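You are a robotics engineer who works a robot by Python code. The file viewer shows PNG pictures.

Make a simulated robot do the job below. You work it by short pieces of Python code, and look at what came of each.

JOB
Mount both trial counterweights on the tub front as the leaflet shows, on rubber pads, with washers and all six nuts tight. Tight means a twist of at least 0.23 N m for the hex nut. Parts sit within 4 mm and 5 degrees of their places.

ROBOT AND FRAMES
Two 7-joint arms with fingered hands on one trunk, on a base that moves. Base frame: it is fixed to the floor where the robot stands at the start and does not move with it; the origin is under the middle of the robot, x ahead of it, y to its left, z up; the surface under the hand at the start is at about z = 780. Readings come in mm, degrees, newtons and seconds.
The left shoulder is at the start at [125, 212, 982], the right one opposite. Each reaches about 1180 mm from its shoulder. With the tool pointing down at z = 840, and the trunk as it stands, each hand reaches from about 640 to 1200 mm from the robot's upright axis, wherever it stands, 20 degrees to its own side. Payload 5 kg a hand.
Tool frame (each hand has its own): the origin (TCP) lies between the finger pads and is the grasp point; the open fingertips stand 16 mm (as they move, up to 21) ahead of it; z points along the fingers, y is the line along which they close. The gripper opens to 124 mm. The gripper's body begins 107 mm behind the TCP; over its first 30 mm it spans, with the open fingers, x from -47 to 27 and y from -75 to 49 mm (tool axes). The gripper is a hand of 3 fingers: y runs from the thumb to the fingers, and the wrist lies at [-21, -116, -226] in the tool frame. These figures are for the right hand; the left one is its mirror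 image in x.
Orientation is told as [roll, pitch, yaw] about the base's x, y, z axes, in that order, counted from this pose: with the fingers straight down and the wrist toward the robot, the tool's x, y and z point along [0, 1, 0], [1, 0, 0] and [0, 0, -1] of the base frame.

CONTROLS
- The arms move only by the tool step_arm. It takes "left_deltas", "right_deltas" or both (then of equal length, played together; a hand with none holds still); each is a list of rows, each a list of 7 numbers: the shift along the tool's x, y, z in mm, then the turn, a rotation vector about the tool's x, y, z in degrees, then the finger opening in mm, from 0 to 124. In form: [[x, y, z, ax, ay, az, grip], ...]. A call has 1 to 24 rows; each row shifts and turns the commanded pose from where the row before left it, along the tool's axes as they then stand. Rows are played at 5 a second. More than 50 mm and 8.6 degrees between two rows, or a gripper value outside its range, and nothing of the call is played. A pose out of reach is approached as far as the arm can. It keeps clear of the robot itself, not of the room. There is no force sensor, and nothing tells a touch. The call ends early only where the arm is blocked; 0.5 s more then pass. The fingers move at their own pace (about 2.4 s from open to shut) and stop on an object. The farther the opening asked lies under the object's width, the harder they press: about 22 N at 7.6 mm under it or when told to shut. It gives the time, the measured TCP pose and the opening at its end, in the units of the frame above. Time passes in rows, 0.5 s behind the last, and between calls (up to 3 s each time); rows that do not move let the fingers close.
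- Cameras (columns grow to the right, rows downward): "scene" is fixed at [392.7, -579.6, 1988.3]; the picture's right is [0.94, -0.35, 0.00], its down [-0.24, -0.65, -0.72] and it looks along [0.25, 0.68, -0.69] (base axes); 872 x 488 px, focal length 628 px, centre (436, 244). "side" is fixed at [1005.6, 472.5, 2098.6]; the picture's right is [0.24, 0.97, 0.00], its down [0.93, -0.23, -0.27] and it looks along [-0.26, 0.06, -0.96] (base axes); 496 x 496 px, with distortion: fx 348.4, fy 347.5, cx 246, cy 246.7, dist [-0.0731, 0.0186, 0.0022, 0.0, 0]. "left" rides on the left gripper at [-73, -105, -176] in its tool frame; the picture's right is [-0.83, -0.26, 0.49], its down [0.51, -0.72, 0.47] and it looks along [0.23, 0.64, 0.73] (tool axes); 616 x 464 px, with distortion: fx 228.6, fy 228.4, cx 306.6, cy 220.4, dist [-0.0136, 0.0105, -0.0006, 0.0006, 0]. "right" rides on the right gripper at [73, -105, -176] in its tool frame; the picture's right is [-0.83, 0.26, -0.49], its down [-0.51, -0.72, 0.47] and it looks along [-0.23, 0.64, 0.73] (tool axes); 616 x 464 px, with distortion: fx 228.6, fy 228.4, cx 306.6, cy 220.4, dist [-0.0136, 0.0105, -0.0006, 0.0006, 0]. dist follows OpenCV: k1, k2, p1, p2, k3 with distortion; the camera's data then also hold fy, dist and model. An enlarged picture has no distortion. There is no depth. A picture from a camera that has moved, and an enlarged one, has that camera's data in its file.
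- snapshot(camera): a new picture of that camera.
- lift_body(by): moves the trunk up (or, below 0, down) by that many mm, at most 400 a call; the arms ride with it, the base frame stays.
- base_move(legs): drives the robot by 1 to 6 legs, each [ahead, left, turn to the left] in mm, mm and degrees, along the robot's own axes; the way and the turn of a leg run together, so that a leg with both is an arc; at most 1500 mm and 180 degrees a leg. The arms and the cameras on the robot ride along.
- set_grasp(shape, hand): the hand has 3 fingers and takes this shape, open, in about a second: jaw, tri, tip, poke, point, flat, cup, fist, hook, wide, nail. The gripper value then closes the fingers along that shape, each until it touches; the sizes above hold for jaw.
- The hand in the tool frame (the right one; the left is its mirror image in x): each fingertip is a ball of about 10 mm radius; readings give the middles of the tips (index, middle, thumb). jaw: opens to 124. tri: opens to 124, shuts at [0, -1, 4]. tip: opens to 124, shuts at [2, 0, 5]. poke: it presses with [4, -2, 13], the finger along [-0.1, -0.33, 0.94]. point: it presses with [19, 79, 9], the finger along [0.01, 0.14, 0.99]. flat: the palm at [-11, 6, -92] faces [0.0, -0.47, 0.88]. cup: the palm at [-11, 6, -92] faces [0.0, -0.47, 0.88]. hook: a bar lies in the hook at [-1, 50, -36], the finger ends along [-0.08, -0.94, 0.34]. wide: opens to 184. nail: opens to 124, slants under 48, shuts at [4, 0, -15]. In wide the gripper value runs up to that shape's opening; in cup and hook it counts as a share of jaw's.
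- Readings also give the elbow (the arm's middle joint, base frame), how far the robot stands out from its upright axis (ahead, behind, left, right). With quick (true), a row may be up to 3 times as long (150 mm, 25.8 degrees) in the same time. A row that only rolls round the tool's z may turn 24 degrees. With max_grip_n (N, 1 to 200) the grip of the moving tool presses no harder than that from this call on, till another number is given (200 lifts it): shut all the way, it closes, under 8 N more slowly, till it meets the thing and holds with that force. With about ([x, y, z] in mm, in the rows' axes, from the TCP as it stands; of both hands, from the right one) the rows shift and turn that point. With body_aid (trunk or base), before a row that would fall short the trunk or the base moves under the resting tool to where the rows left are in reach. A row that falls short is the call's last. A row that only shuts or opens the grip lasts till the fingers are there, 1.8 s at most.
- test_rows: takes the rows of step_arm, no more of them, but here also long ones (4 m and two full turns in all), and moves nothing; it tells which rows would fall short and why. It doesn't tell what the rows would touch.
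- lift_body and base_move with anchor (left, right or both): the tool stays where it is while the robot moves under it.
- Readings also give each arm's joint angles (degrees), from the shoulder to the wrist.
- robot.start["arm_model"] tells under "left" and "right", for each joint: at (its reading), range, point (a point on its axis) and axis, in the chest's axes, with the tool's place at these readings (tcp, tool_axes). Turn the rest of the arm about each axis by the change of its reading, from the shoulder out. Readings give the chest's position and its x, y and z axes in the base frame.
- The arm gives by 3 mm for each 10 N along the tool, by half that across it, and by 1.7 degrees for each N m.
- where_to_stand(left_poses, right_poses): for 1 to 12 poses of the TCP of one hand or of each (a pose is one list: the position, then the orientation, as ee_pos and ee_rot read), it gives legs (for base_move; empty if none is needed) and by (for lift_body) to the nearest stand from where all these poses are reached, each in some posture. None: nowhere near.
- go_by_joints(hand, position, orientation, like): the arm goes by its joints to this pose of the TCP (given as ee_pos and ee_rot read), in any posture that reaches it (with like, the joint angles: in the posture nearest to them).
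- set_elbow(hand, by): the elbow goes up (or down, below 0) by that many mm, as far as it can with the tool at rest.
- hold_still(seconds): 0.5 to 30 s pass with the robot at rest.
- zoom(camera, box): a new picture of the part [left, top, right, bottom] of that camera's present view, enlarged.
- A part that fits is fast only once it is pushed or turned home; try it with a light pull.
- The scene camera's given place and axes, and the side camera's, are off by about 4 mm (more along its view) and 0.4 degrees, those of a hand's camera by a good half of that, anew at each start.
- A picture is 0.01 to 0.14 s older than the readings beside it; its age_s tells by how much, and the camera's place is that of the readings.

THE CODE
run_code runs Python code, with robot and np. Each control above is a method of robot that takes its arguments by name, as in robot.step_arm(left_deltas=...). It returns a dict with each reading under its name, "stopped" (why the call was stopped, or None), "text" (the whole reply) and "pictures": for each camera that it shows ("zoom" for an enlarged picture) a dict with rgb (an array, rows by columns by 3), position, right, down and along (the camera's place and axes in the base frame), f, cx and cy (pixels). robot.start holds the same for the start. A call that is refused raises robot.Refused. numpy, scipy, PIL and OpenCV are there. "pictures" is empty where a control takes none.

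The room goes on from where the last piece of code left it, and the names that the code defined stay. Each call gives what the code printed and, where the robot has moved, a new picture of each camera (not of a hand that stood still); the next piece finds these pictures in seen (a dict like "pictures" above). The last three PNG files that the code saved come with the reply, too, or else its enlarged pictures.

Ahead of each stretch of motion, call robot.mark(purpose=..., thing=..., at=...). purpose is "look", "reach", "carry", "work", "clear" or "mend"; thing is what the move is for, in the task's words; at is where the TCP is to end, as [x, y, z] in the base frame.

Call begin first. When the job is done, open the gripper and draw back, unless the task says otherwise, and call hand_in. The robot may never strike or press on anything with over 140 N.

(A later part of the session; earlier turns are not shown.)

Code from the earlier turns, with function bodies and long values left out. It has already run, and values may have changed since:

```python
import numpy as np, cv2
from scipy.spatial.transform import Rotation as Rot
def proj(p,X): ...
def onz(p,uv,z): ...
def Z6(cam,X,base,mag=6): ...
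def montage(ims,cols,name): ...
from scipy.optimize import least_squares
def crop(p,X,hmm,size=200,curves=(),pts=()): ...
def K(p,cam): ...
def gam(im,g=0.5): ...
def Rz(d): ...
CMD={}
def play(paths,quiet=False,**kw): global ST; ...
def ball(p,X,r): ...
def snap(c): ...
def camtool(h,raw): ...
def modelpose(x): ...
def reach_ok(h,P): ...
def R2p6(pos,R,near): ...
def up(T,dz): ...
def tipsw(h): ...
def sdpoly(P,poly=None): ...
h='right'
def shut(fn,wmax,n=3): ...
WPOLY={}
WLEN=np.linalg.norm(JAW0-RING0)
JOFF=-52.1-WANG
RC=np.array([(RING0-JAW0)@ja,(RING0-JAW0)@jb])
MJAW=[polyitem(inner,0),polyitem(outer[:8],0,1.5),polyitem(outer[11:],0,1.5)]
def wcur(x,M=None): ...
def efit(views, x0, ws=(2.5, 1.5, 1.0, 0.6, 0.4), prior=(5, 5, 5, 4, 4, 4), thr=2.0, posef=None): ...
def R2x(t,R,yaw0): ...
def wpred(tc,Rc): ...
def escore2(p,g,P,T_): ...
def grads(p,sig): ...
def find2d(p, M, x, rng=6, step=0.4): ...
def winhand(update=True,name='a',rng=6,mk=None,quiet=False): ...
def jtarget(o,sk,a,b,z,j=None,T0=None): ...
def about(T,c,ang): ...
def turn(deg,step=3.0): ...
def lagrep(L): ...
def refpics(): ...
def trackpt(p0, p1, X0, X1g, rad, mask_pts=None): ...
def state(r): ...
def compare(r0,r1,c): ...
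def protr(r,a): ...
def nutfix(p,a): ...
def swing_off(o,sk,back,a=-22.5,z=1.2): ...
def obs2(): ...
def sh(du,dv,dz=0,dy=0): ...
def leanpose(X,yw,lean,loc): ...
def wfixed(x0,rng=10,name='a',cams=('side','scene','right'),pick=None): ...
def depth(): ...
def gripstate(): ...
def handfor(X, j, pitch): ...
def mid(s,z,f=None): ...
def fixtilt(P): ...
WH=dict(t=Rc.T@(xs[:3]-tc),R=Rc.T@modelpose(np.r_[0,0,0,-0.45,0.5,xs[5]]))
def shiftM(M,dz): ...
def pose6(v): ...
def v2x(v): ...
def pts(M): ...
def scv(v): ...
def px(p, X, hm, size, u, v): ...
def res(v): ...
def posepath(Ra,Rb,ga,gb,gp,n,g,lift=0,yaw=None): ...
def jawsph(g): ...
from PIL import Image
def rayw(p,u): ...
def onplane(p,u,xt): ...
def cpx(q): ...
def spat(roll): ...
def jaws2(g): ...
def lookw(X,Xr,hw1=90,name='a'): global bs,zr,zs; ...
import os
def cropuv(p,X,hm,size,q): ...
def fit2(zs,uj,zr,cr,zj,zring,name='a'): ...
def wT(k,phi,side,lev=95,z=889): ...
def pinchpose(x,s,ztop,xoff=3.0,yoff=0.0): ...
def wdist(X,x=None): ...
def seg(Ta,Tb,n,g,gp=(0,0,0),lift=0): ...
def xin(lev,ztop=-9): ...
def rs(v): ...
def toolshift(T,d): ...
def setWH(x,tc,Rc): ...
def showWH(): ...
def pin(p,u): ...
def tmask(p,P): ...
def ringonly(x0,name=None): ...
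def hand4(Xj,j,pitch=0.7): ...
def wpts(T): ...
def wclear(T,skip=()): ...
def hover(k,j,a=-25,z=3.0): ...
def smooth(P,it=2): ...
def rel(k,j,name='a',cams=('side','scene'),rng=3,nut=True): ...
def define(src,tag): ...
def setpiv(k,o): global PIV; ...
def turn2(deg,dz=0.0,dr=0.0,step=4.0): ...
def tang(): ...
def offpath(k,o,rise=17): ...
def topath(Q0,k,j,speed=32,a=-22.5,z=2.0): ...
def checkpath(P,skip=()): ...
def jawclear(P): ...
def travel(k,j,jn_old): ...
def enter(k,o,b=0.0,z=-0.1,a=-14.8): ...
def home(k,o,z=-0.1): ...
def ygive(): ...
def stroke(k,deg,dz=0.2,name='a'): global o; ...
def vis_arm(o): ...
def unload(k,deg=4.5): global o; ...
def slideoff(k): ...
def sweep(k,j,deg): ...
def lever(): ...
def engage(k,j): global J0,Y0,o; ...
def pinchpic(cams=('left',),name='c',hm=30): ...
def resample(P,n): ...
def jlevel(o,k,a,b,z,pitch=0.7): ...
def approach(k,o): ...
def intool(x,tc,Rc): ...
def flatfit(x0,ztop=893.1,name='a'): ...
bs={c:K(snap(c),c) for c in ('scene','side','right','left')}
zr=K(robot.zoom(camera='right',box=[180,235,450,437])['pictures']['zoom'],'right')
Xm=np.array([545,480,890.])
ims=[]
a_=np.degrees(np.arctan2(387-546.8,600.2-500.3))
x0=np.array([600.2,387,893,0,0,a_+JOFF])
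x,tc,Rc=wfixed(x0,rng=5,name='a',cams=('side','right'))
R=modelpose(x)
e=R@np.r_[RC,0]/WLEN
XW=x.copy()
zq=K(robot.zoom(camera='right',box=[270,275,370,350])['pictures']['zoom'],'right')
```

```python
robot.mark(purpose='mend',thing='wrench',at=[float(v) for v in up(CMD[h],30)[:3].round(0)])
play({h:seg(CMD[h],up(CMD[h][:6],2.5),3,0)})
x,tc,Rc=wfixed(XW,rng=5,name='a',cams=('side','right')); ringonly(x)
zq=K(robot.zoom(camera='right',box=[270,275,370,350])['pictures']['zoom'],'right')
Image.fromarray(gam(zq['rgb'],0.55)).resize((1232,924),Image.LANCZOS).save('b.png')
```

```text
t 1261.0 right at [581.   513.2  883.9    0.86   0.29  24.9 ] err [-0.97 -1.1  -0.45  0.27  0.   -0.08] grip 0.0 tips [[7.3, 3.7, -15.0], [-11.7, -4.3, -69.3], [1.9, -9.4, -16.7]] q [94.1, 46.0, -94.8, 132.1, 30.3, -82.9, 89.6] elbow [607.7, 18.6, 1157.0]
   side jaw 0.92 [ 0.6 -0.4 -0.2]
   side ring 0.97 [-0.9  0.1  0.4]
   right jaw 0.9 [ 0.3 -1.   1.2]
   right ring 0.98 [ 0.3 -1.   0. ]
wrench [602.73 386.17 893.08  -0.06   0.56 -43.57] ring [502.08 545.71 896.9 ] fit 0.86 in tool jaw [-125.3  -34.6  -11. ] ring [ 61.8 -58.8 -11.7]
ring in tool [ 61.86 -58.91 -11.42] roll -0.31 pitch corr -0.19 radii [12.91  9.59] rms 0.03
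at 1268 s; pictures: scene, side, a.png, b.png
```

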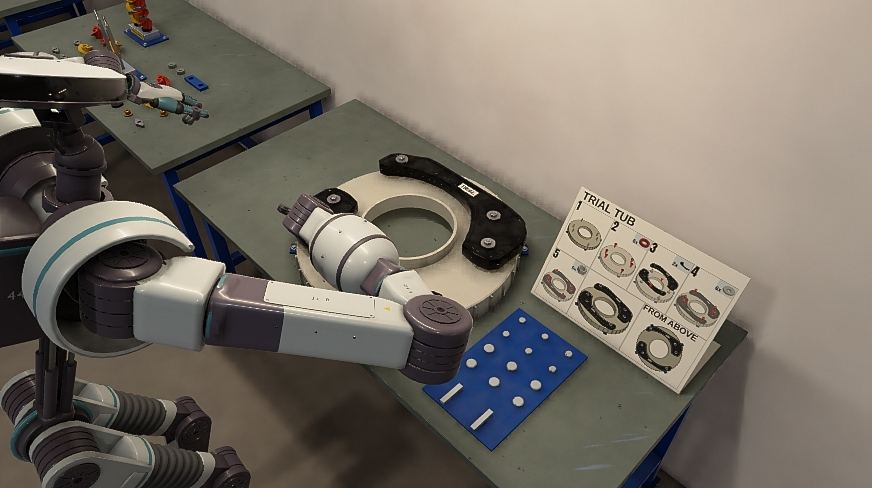

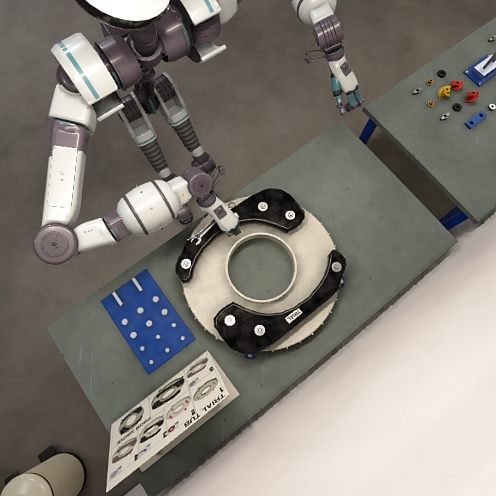

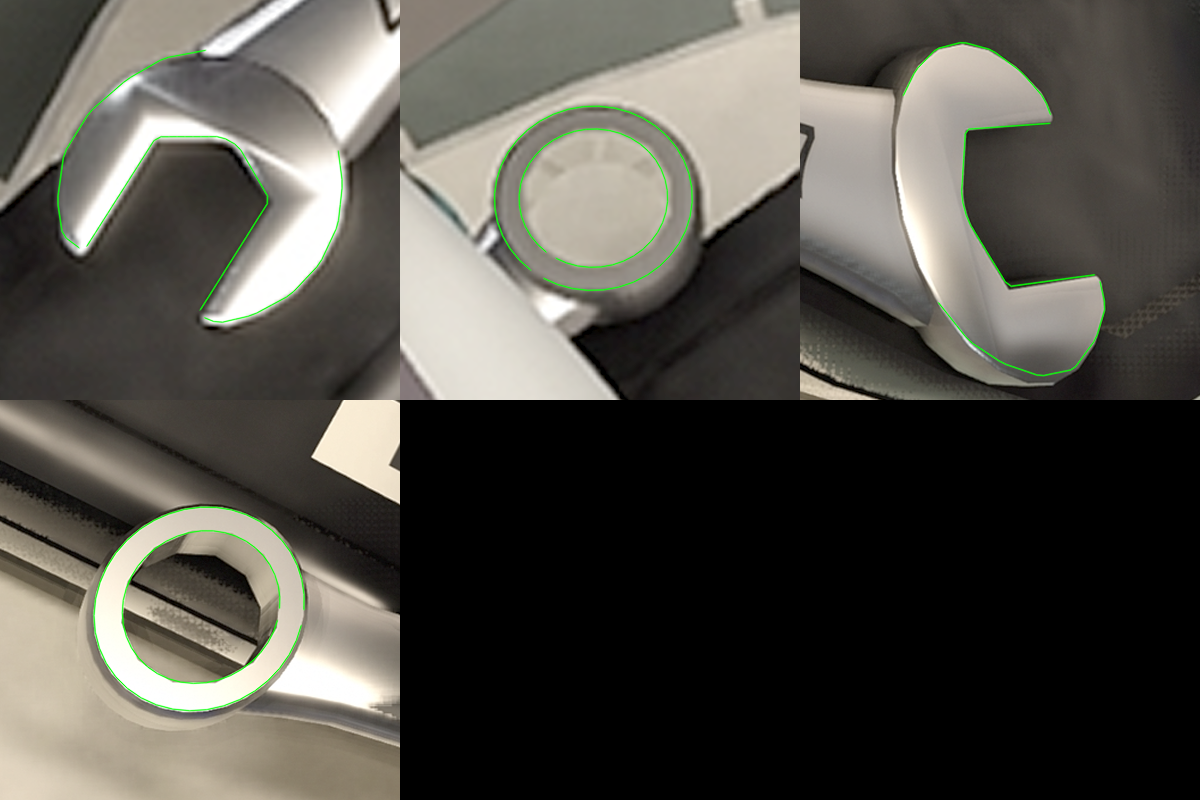

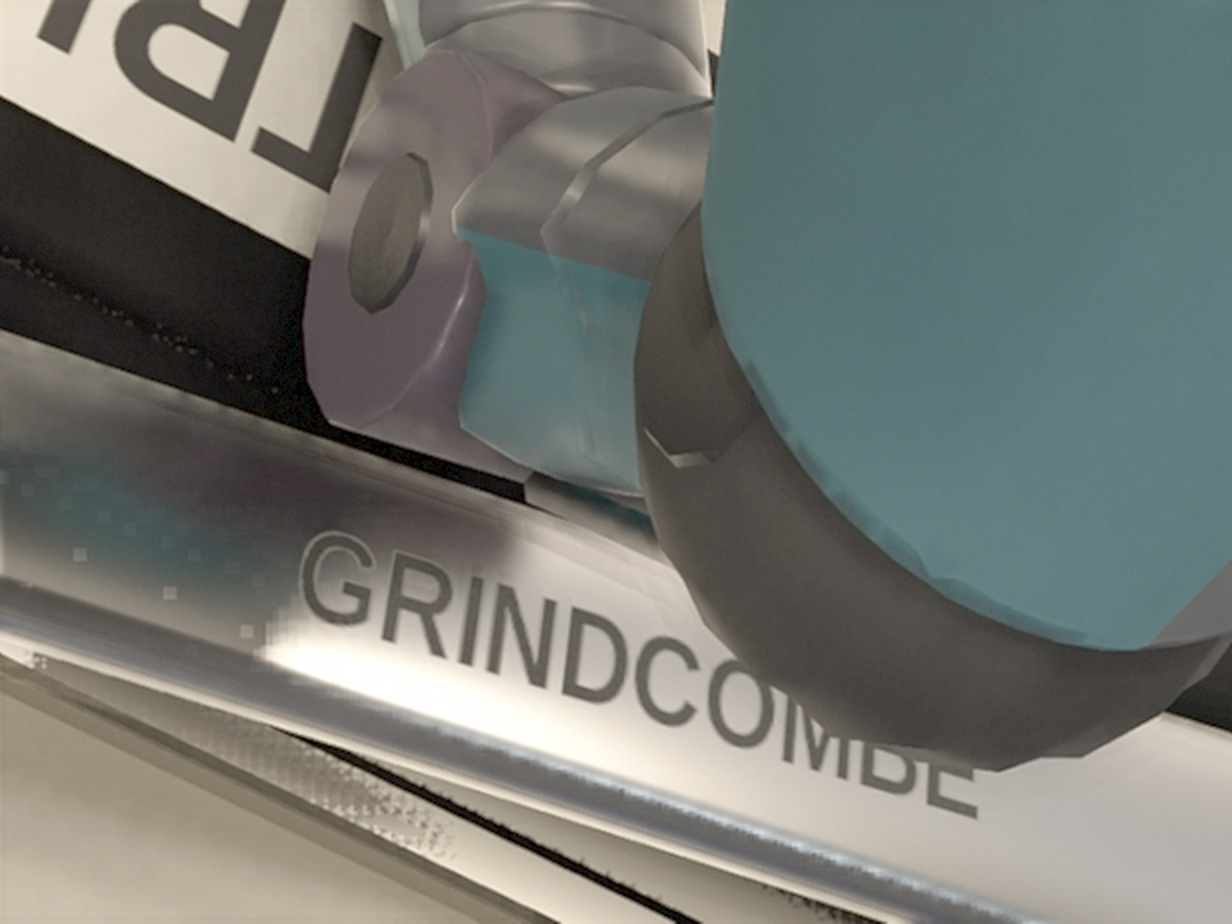

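```python
a_=x[5]-JOFF; n_=np.r_[-np.sin(np.radians(a_)),np.cos(np.radians(a_)),0]
XW=R2x(np.r_[602.7,386.6,892.6],Rot.from_rotvec(np.radians(0.3)*n_).as_matrix()@Rz(x[5]),x[5])
T0=CMD[h][:6].copy(); T1=pinchpose(XW,84,3.0,xoff=4.0,yoff=-3.5); Tu=up(T0,14)
P=np.vstack([[np.r_[T0,0],np.r_[up(T0,5),0],np.r_[up(T0,11),0]],seg(Tu,up(T1,3),6,np.r_[0,np.full(6,28)],lift=3),[np.r_[T1,28]]]); print(P.round(1)); reach_ok(h,P)
robot.mark(purpose='mend',thing='wrench',at=[float(v) for v in pinchpose(XW,84,-9.4,xoff=4.0,yoff=-3.5)[:3].round(0)])
play({h:P})
def setWHx(x,tc,Rc): WH.update(t=Rc.T@(x[:3]-tc),R=Rc.T@modelpose(x))
x,tc,Rc=wfixed(XW,rng=4,name='b',cams=('side','right')); setWH(x,tc,Rc); showWH()
x,V_,tc,Rc=winhand(mk=tmask,rng=3,name='a'); showWH(); ringonly(x)
```

```text
[[582.  514.3 884.3   0.6   0.3  25.    0. ]
 [582.  514.3 889.3   0.6   0.3  25.    0. ]
 [582.  514.3 895.3   0.6   0.3  25.    0. ]
 [582.  514.3 898.3   0.6   0.3  25.    0. ]
 [578.7 509.7 899.4   0.5   0.3  25.8  28. ]
 [573.5 502.4 900.7   0.5   0.3  27.1  28. ]
 [567.3 493.8 901.3   0.4   0.2  28.6  28. ]
 [561.1 485.1 900.6   0.3   0.2  30.2  28. ]
 [555.8 477.8 899.3   0.3   0.2  31.4  28. ]
 [552.6 473.3 898.2   0.3   0.2  32.3  28. ]
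 [552.6 473.3 895.2   0.3   0.2  32.3  28. ]]
t 1273.1 right at [550.8  473.   895.7    0.39   0.13  32.3 ] err [-1.76 -0.27  0.47  0.14 -0.03  0.04] grip 28.5 tips [[3.6, 23.7, -14.6], [-12.7, -3.6, -57.2], [2.8, -24.2, -17.0]] q [94.2, 52.6, -95.8, 138.9, 29.5, -78.7, 83.7] elbow [590.2, -28.3, 1173.7]
   side jaw 0.95 [ 0.5  0.1 -0.2]
   side ring 0.96 [-0.3  1.1  0.2]
   right jaw 0.45 [-0.5 -0.9  0. ]
   right ring 0.96 [ 1.  -1.1  0. ]
wrench [605.26 386.5  898.99  -1.87  -0.19 -42.99] ring [502.97 545.01 896.48] fit 0.79 in tool jaw [-101.6   -2.    -5.4] ring [87.  -3.7 -1.2]
   lever 106.2 top at pinch y -2.99 z -0.99 | droop(jaw down) -2.2 swivel 0.5 roll 0.9
in hand: jaw [-101.71   -4.8    -1.32] ring [86.95 -3.6  -1.  ] turn [-0.67  1.18  0.87] fit 0.73 [np.float64(0.25), np.float64(0.96)]
   lever 106.2 top at pinch y -4.13 z 0.95 | droop(jaw down) -1.0 swivel -0.4 roll 0.2
ring in tool [87.15 -3.05  0.18] roll -0.45 pitch corr -0.66 radii [12.93  9.57] rms 0.04
at 1273 s; pictures: scene, right, side, b.png, a.png
```

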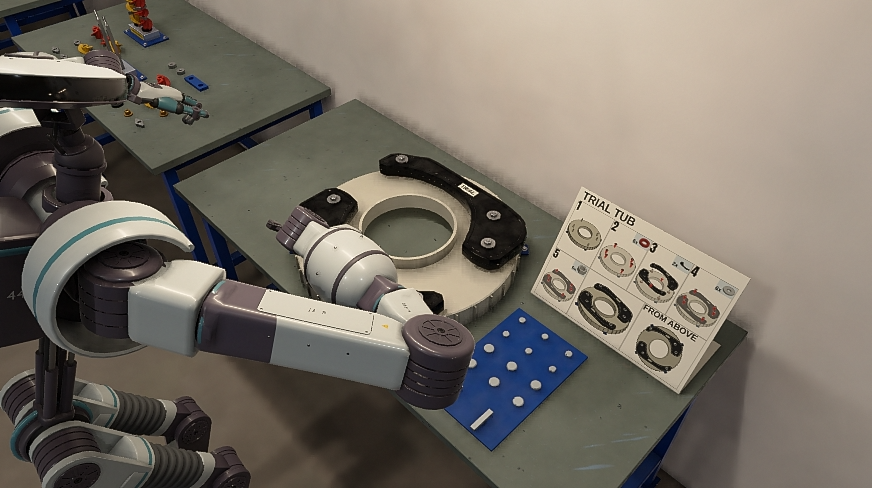

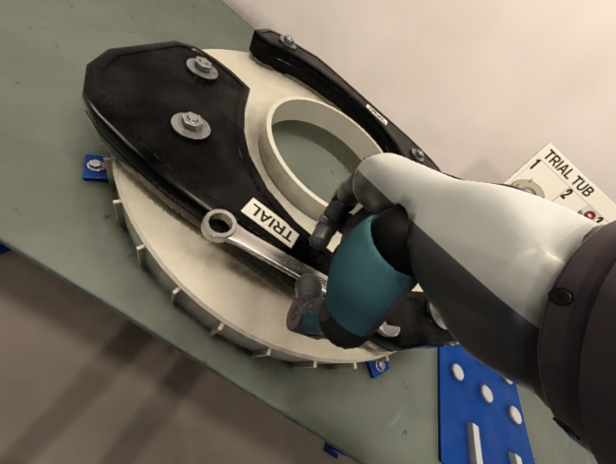

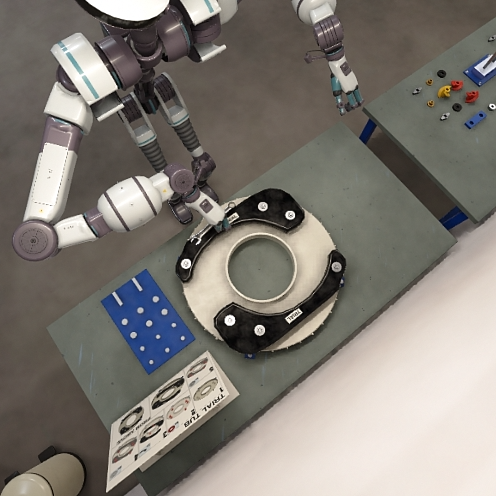

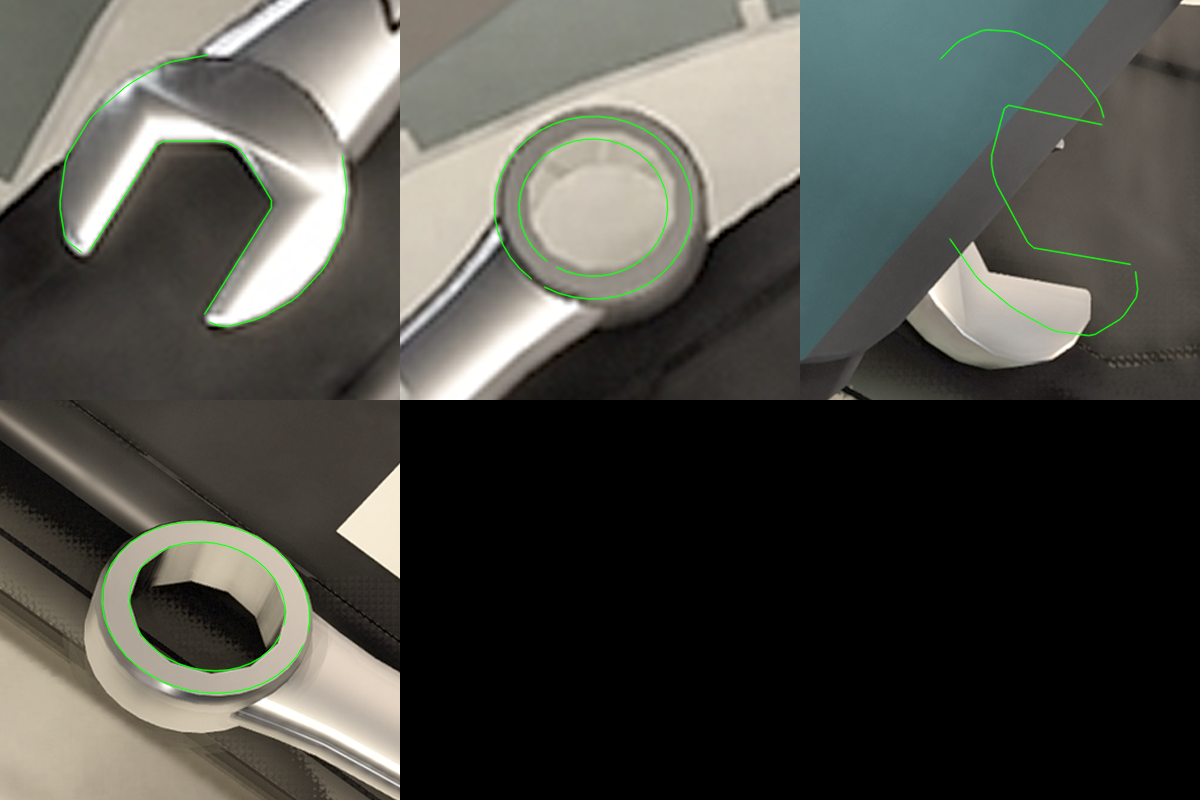

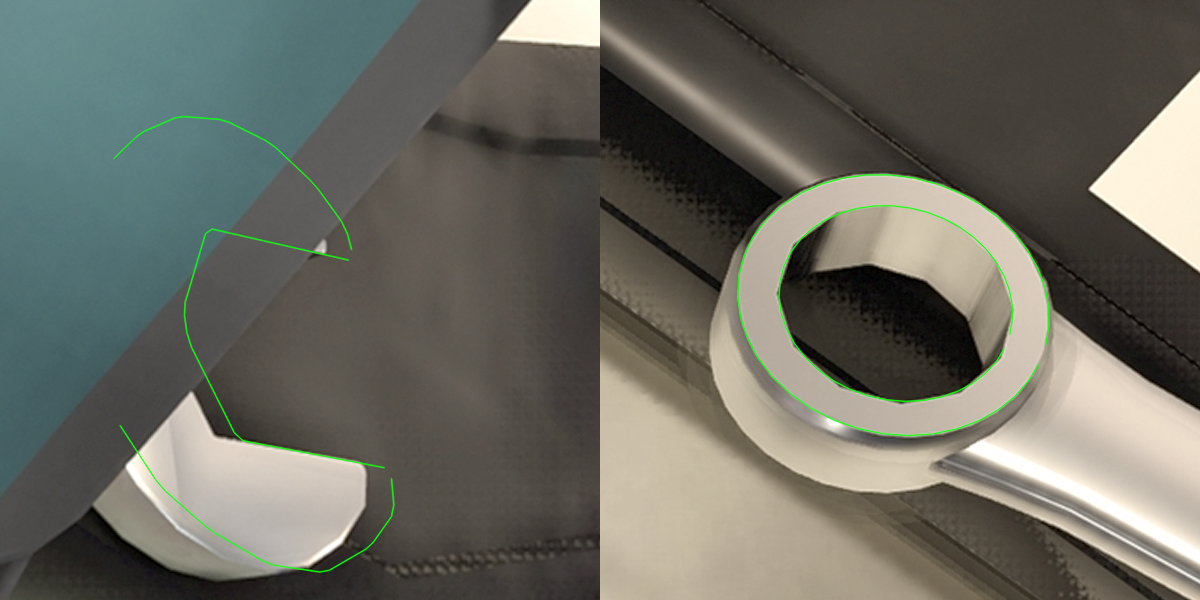

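```python
def depth(name='a'):
    # wrench in the tool from the ring alone plus the jaw's ray and the known length
    raw=snap(h); tc,Rc=camtool(h,raw); x0=wpred(tc,Rc); rg,F=ringonly(x0)
    sh=rg-(WH['t']+WH['R']@np.r_[RC,3]); WH['t']=WH['t']+sh; x0=wpred(tc,Rc)
    p=K(Z6(h,x0[:3],K(snap(h),h),6),h); p['cam']=h; best=None; v=x0[:3]-p['position']; v/=np.linalg.norm(v); e1=np.cross(v,[0,0,1]); e1/=np.linalg.norm(e1); e2=np.cross(v,e1); g=grads(p,2.0)
    R=modelpose(x0); Pm=np.vstack([m['P'] for m in MJAW])@R.T+x0[:3]; Tm=np.cross(np.vstack([m['N'] for m in MJAW])@R.T,R[:,2])
    for a in np.arange(-5,5.1,0.3):
        for b in np.arange(-5,5.1,0.3):
            D=a*e1+b*e2; k=tmask(p,Pm+D); s=escore2(p,g,(Pm+D)[k],Tm[k]).sum()/(k.sum()+8)
            if best is None or s>best[0]: best=(s,D)
    x1=x0.copy(); x1[:3]+=best[1]; xs,fr,_=efit([(p,MJAW,0.2,tmask)],x1,ws=(0.8,0.5),prior=(0.7,0.7,0.7,0.02,0.02,0.05))
    d=Rc.T@(xs[:3]-p['position']); c=Rc.T@(p['position']-tc)
    f=least_squares(lambda f:np.linalg.norm(c+f[0]*d-rg)-np.hypot(WLEN,3),[1.0]).x[0]; t=c+f*d
    Rw=WH['R']; e0=Rw@np.r_[RC,3]; Rw=Rot.align_vectors([rg-t],[e0])[0].as_matrix()@Rw
    ax=(rg-t)/np.linalg.norm(rg-t); Rw=Rot.from_rotvec(ax*(np.arcsin(F[1,2])-np.arcsin(Rw[1,2]))).as_matrix()@Rw
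    WH.update(t=t,R=Rw); print('jaw',t.round(2),'score %.2f %.2f'%(best[0],fr)); showWH(); x=wpred(tc,Rc)
    if name: Image.fromarray(gam(crop(p,x[:3],26,600,wcur(x))[0],0.7)).save(name+'.png')
    return x
WH.update(t=np.array([-101.4,-3.5,1.0]),R=Rot.from_rotvec([0,np.radians(-0.6),0]).as_matrix()@np.diag([1.,-1,-1])@Rot.from_rotvec([0,0,-np.arctan2(RC[1],RC[0])]).as_matrix())
depth()
T0=CMD[h][:6].copy(); Ta=toolshift(T0,[-0.6,-2.0,2.0]); Tb=toolshift(Ta,[0,0,8.6])
play({h:np.vstack([seg(T0,Ta,1,28),seg(Ta,Tb,3,28)[1:]])})
WH['t']=WH['t']-[-0.6,-2.0,10.6]; x=depth('b')
```

```text
ring in tool [87.15 -3.08  0.14] roll -0.47 pitch corr -0.19 radii [12.93  9.57] rms 0.04
jaw [-101.51   -4.16    1.28] score 0.79 0.84
   lever 106.0 top at pinch y -3.53 z 2.72 | droop(jaw down) -0.6 swivel -0.3 roll -0.5
t 1274.1 right at [550.4  470.9  884.2    0.34   0.21  32.2 ] err [-0.75 -0.84 -0.42  0.08  0.05 -0.06] grip 28.5 tips [[3.6, 23.7, -14.6], [-12.7, -3.6, -57.2], [2.8, -24.2, -17.0]] q [93.0, 52.8, -96.2, 138.5, 28.0, -78.2, 83.8] elbow [584.1, -31.7, 1165.1]
ring in tool [ 88.58  -0.74 -10.62] roll -0.53 pitch corr -0.43 radii [12.93  9.57] rms 0.04
jaw [-100.08   -1.7    -9.43] score 0.83 0.77
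   lever 104.6 top at pinch y -1.15 z -8.03 | droop(jaw down) -0.5 swivel -0.3 roll -0.5
at 1274 s; pictures: scene, right, side, a.png, b.png
```

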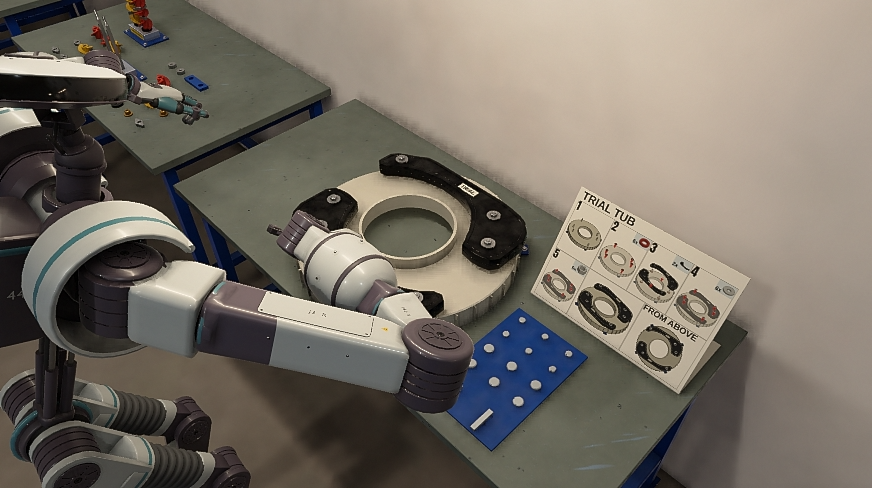

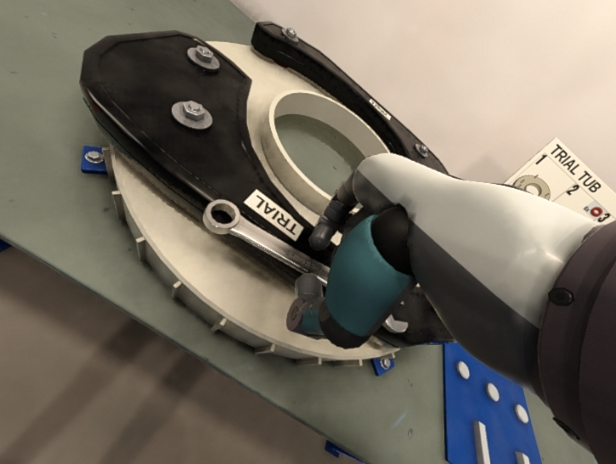

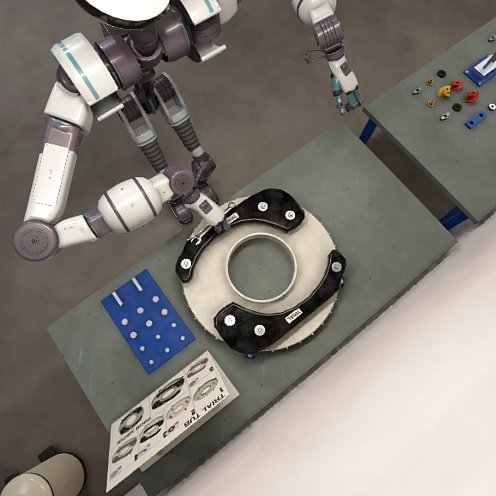

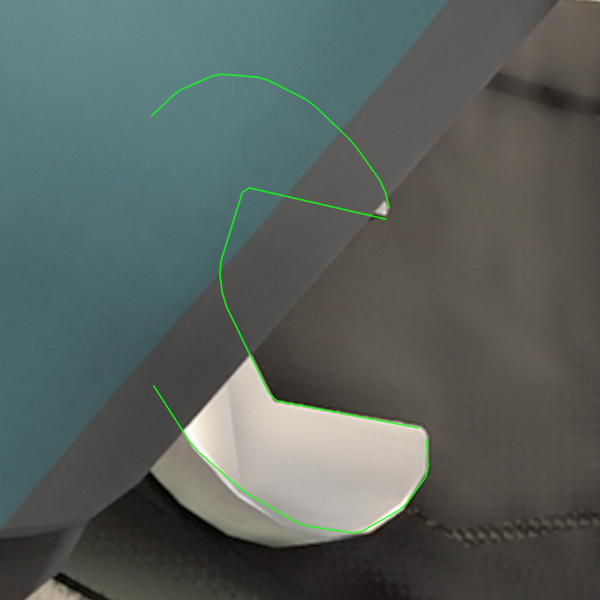

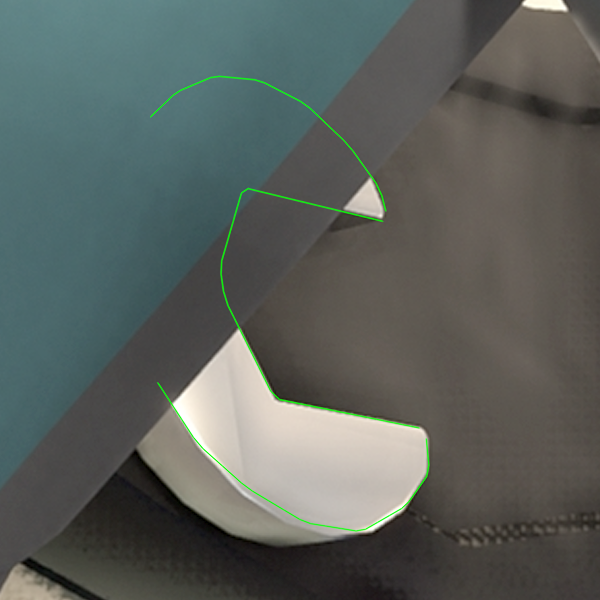

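```python
d_=np.array([0.4,2.0,1.1]); play({h:seg(CMD[h],toolshift(CMD[h],d_),2,28)})
WH['t']=WH['t']-d_; x=depth('a')
def pinchyz():
    t,R=WH['t'],WH['R']; e=R@np.r_[RC,0]/WLEN; s=(4.5-t[0])/e[0]; return (t+e*s-0.4*R[:,2])[1:]
y_,z_=pinchyz()
assert -9.8<z_<-8.6 and -5<y_<-2
w=shut(8,20,1)
x=depth('b'); pinchpic(('right',),'c',30)
```

```text
t 1274.8 right at [550.6  472.8  883.5    0.42   0.27  32.2 ] err [-2.03 -0.35 -0.03  0.17  0.11 -0.06] grip 28.5 tips [[3.6, 23.7, -14.6], [-12.7, -3.6, -57.2], [2.8, -24.2, -17.0]] q [92.9, 52.6, -96.2, 138.2, 27.9, -78.1, 83.8] elbow [586.7, -32.8, 1164.1]
ring in tool [ 88.55  -2.23 -11.87] roll -0.39 pitch corr -0.30 radii [12.93  9.57] rms 0.04
jaw [-100.11   -3.15  -10.7 ] score 0.84 0.78
   lever 104.6 top at pinch y -2.63 z -9.28 | droop(jaw down) -0.6 swivel -0.3 roll -0.4
width 0.7 [[6.9, 6.3, -15.7], [-12.1, -3.9, -61.9], [3.8, -11.0, -17.7]]
ring in tool [ 91.99 -10.43 -15.65] roll 2.81 pitch corr -0.03 radii [12.58  9.92] rms 0.10
jaw [-96.48 -17.83 -11.17] score 0.39 0.34
   lever 101.1 top at pinch y -13.97 z -11.57 | droop(jaw down) 0.4 swivel -2.2 roll 2.8
at 1277 s; pictures: scene, right, side, a.png, b.png, c.png
```

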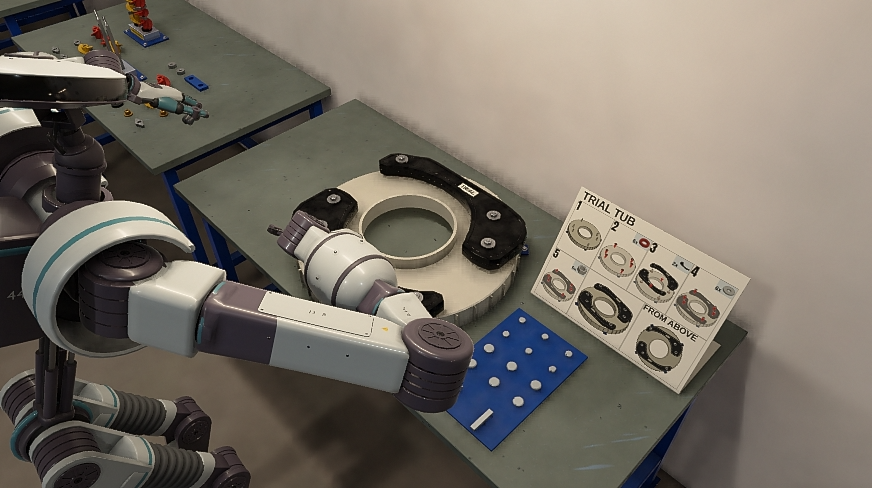

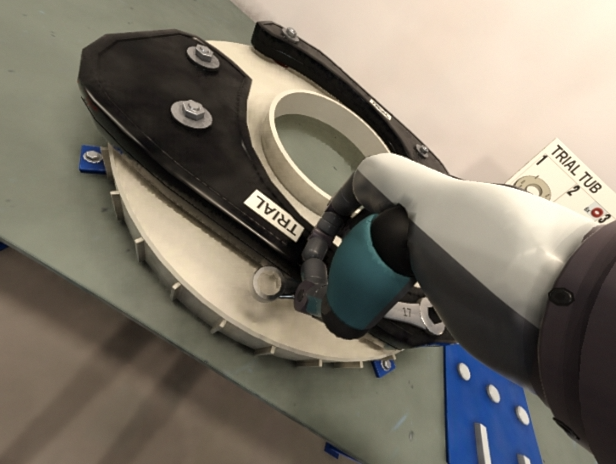

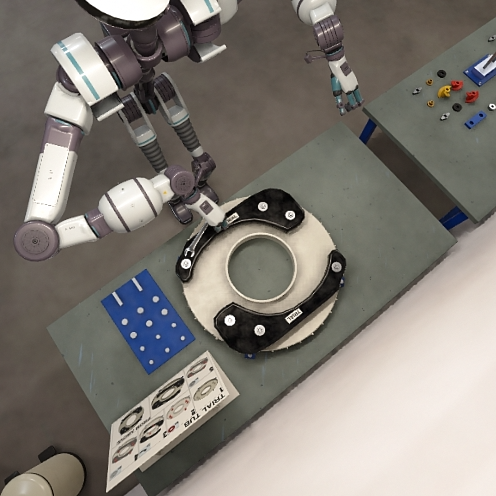

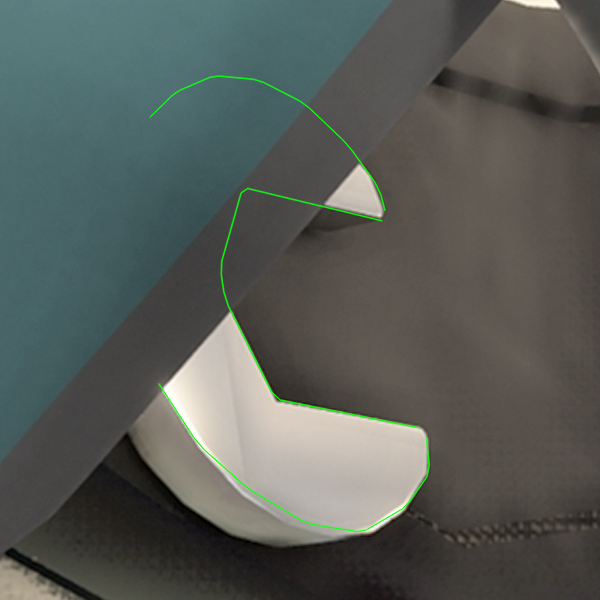

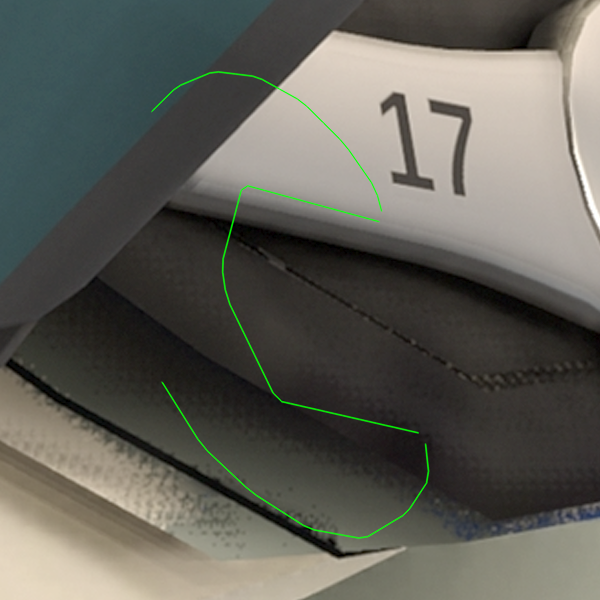

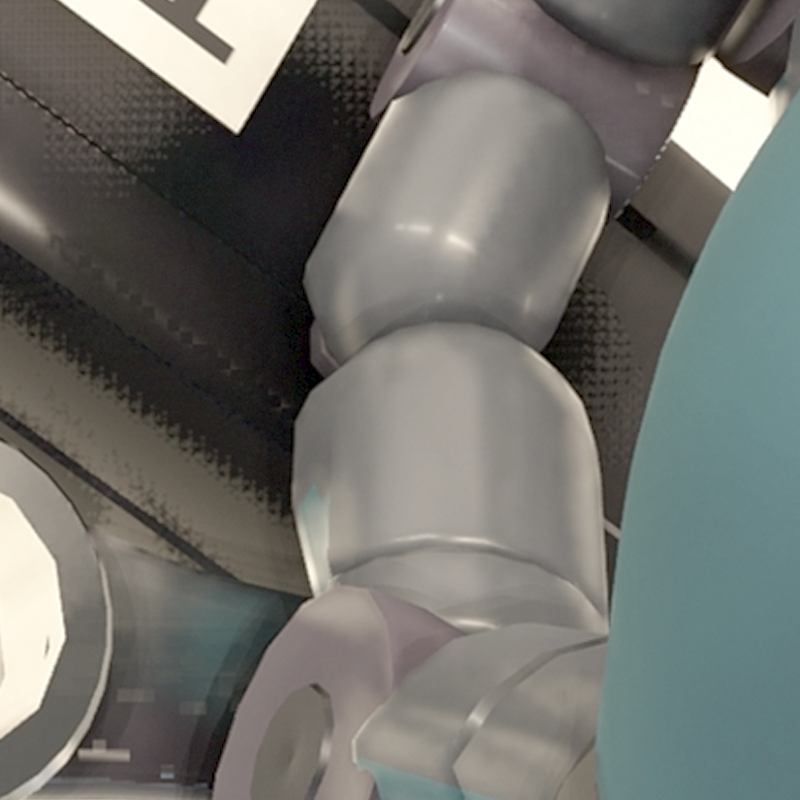

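```python
bs={c:K(snap(c),c) for c in ('scene','side','right','left')}
zr=K(robot.zoom(camera='right',box=[235,220,465,392])['pictures']['zoom'],'right'); zr['cam']='right'
Image.fromarray(gam(zr['rgb'],0.7)).resize((1232,922),Image.LANCZOS).save('a.png')
Xm=np.array([570,440,870.]); ims=[]
for c in ('side','scene'):
    z=Z6(c,Xm,bs[c],5 if c=='side' else 4)
    if z is not None: ims.append(gam(crop(K(z,c),Xm,130,800,[])[0],0.6))
montage(ims,len(ims),'b')
for z in (850,870,890): print(z,onz(bs['right'],np.array([268,283.]),z).round(1),onz(bs['right'],np.array([436,317.]),z+10).round(1))
print(sorted(os.listdir('.'))[-12:],len(os.listdir('.')))
```

```text
850 [[525.3 482.1 850. ]] [[693.5 322.1 860. ]]
870 [[515.6 481.6 870. ]] [[666.3 337.7 880. ]]
890 [[506.  481.1 890. ]] [[639.2 353.4 900. ]]
['a.png', 'b.png', 'c.png', 'cur_left.png', 'cur_right.png', 'cur_scene.png', 'cur_side.png', 'lib.py', 'mv.py', 'now.json', 'pics', 'printed.txt'] 16
at 1277 s; pictures: a.png, b.png
```

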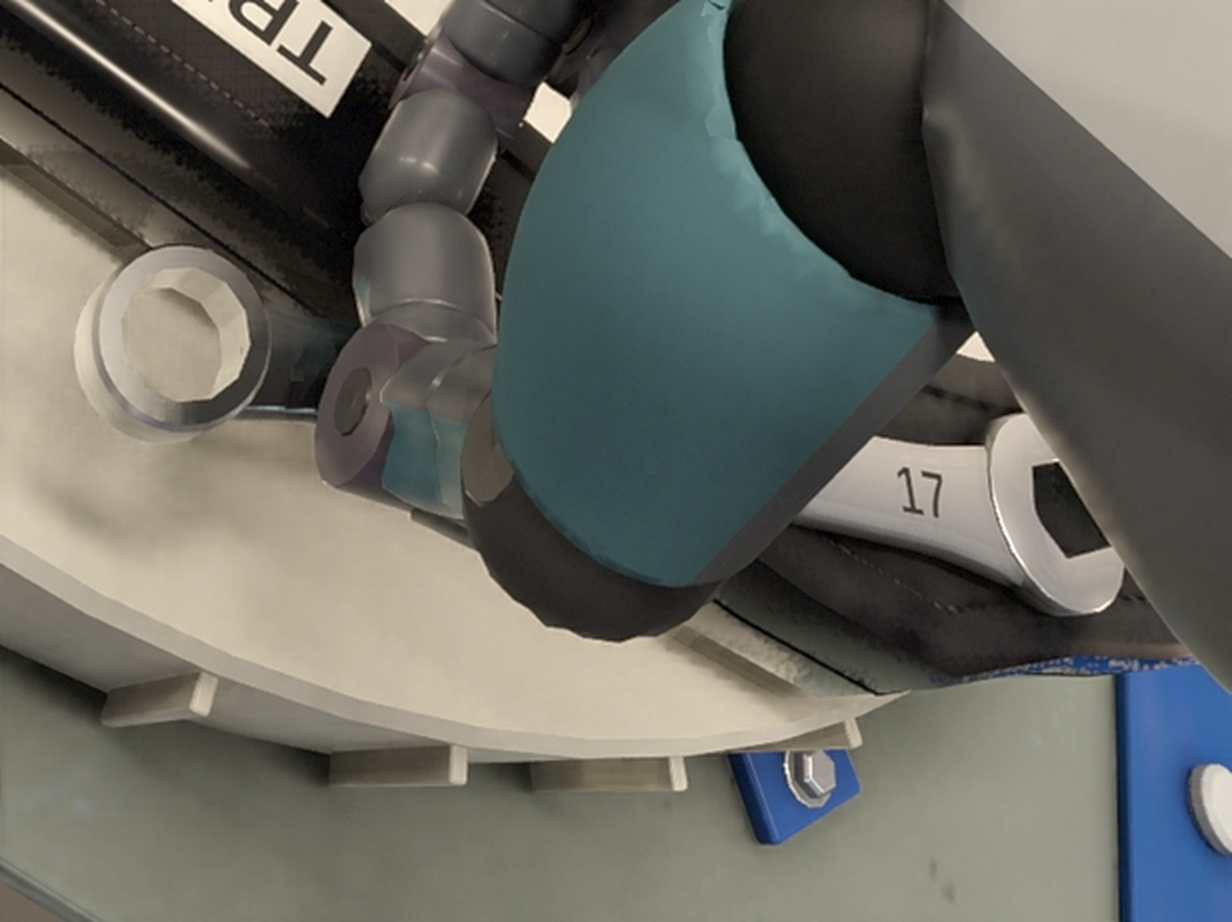

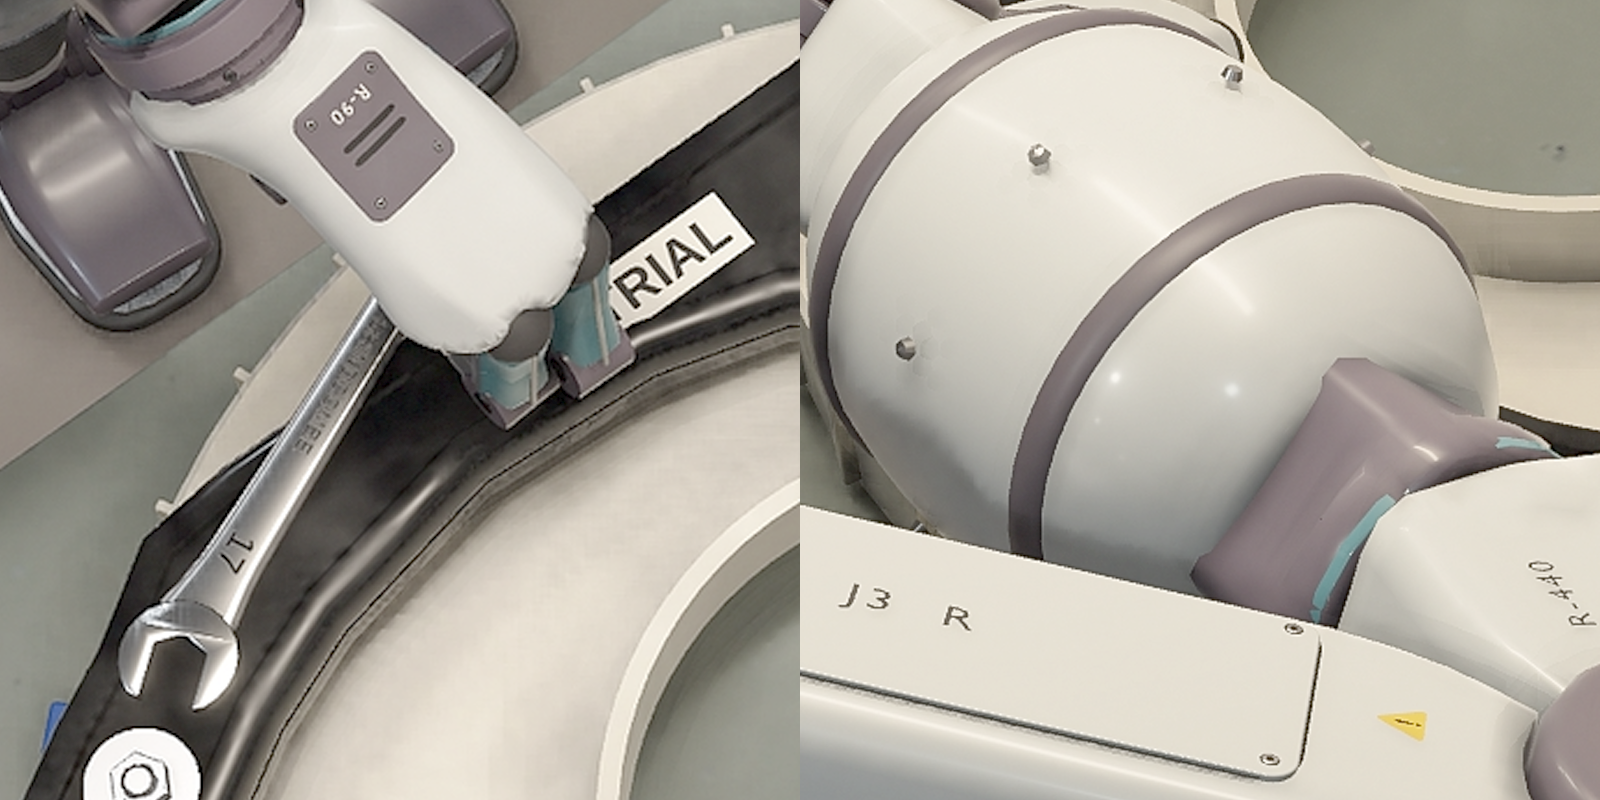

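```python
a_=np.degrees(np.arctan2(350-481,646-504)); x0=np.array([646,349.5,893,0,0,a_+JOFF])
zs=K(Z6('side',x0[:3],bs['side'],6),'side'); zs['cam']='side'; D,s=find2d(zs,MJAW,x0,10,0.5); print(D,s); x0[:3]+=D; x0[:3]=zs['position']+(x0[:3]-zs['position'])*(893-zs['position'][2])/(x0[2]-zs['position'][2])
uj=proj(zs,x0[:3])[0]
zr=K(Z6(h,np.array([504,481,893.]),bs['right'],5),h); zr['cam']=h; cr=proj(zr,onz(bs['right'],np.array([268,283.]),895)[0])[0]
for zg in (896,885): x=fit2(zs,uj,zr,cr,893,zg,name='a')
ringonly(x,'b'); tc,Rc=camtool(h,snap(h)); R=modelpose(x)
for s in (0,40,60,84,98,120,150,WLEN): X=x[:3]+R@np.r_[RC*(1-s/WLEN),-0.4]; print(round(s),X.round(1),(Rc.T@(X-tc)).round(1),sdpoly(X[None,:2],WPOLY['near']).round(1))
```

```text
[-0.55  4.57 -0.3 ] 0.9787655982898841
fit 0.92 [646.3 354.2 894.2   0.   -2.1 -28. ] ring [506.5 480.8 892.2] roll -1.4 pitch -1.5
fit 0.93 [646.3 354.2 894.3   0.   -2.1 -28. ] ring [506.5 480.8 892.2] roll -1.4 pitch -1.6
ring in tool [ 31.46 -33.64  -8.6 ] roll -2.48 pitch corr -0.12 radii [12.87  9.63] rms 0.04
0 [506.7 480.8 888.8] [ 31.4 -33.5  -5.6] [34.6]
40 [536.3 454.  889.8] [ -7.1 -22.8  -6.9] [18.8]
60 [551.1 440.5 890.4] [-26.4 -17.4  -7.6] [11.]
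84 [568.9 424.4 891. ] [-49.5 -11.   -8.4] [1.1]
98 [579.2 415.  891.4] [-63.   -7.3  -8.8] [-4.9]
120 [595.5 400.2 892. ] [-84.2  -1.4  -9.5] [-14.3]
150 [617.7 380.1 892.8] [-113.     6.7  -10.5] [-25.7]
189 [646.3 354.2 893.9] [-150.3   17.   -11.8] [-23.5]
at 1277 s; pictures: a.png, b.png
```

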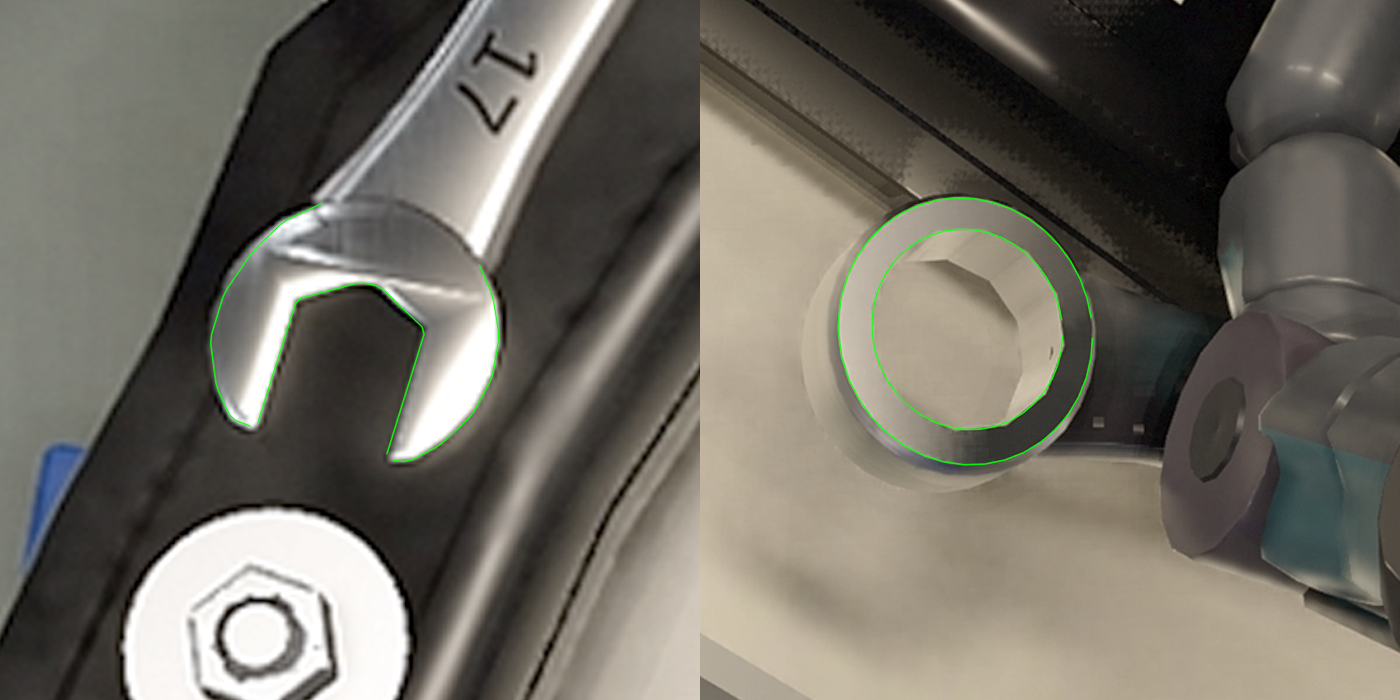

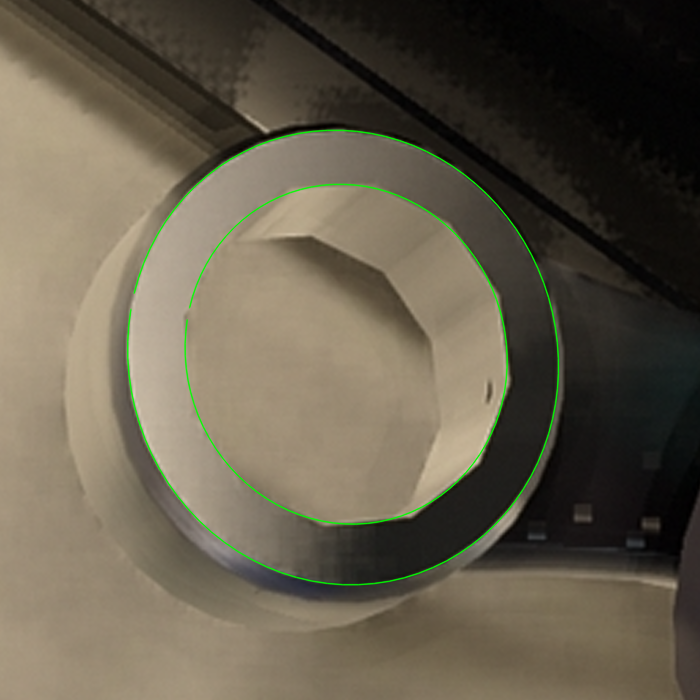

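```python
XW=x.copy()
TLt=tipsw('left'); print(TLt.round(1)); ims=[]
for c in ('scene','side','left'):
    for X in (TLt[2],TLt[:2].mean(0)):
        z=Z6(c,X,K(snap(c),c),6 if c!='left' else 4)
        if z is not None: q=K(z,c); ims.append(gam(crop(q,X,38,560,[ball(q,t,10) for t in TLt])[0],0.6))
montage([ims[i] for i in (0,2,4,1,3,5) if i<len(ims)],3,'a')
fl=sorted(os.listdir('pics')); print(len(fl),fl[-6:])
```

```text
[[ 278.7 1031.2 1040.4]
 [ 266.3 1055.5 1031.4]
 [ 321.4  999.8 1071.1]]
9180 ['997_zoom.json', '997_zoom.png', '998_side.json', '998_side.png', '999_zoom.json', '999_zoom.png']
at 1277 s; pictures: a.png
```

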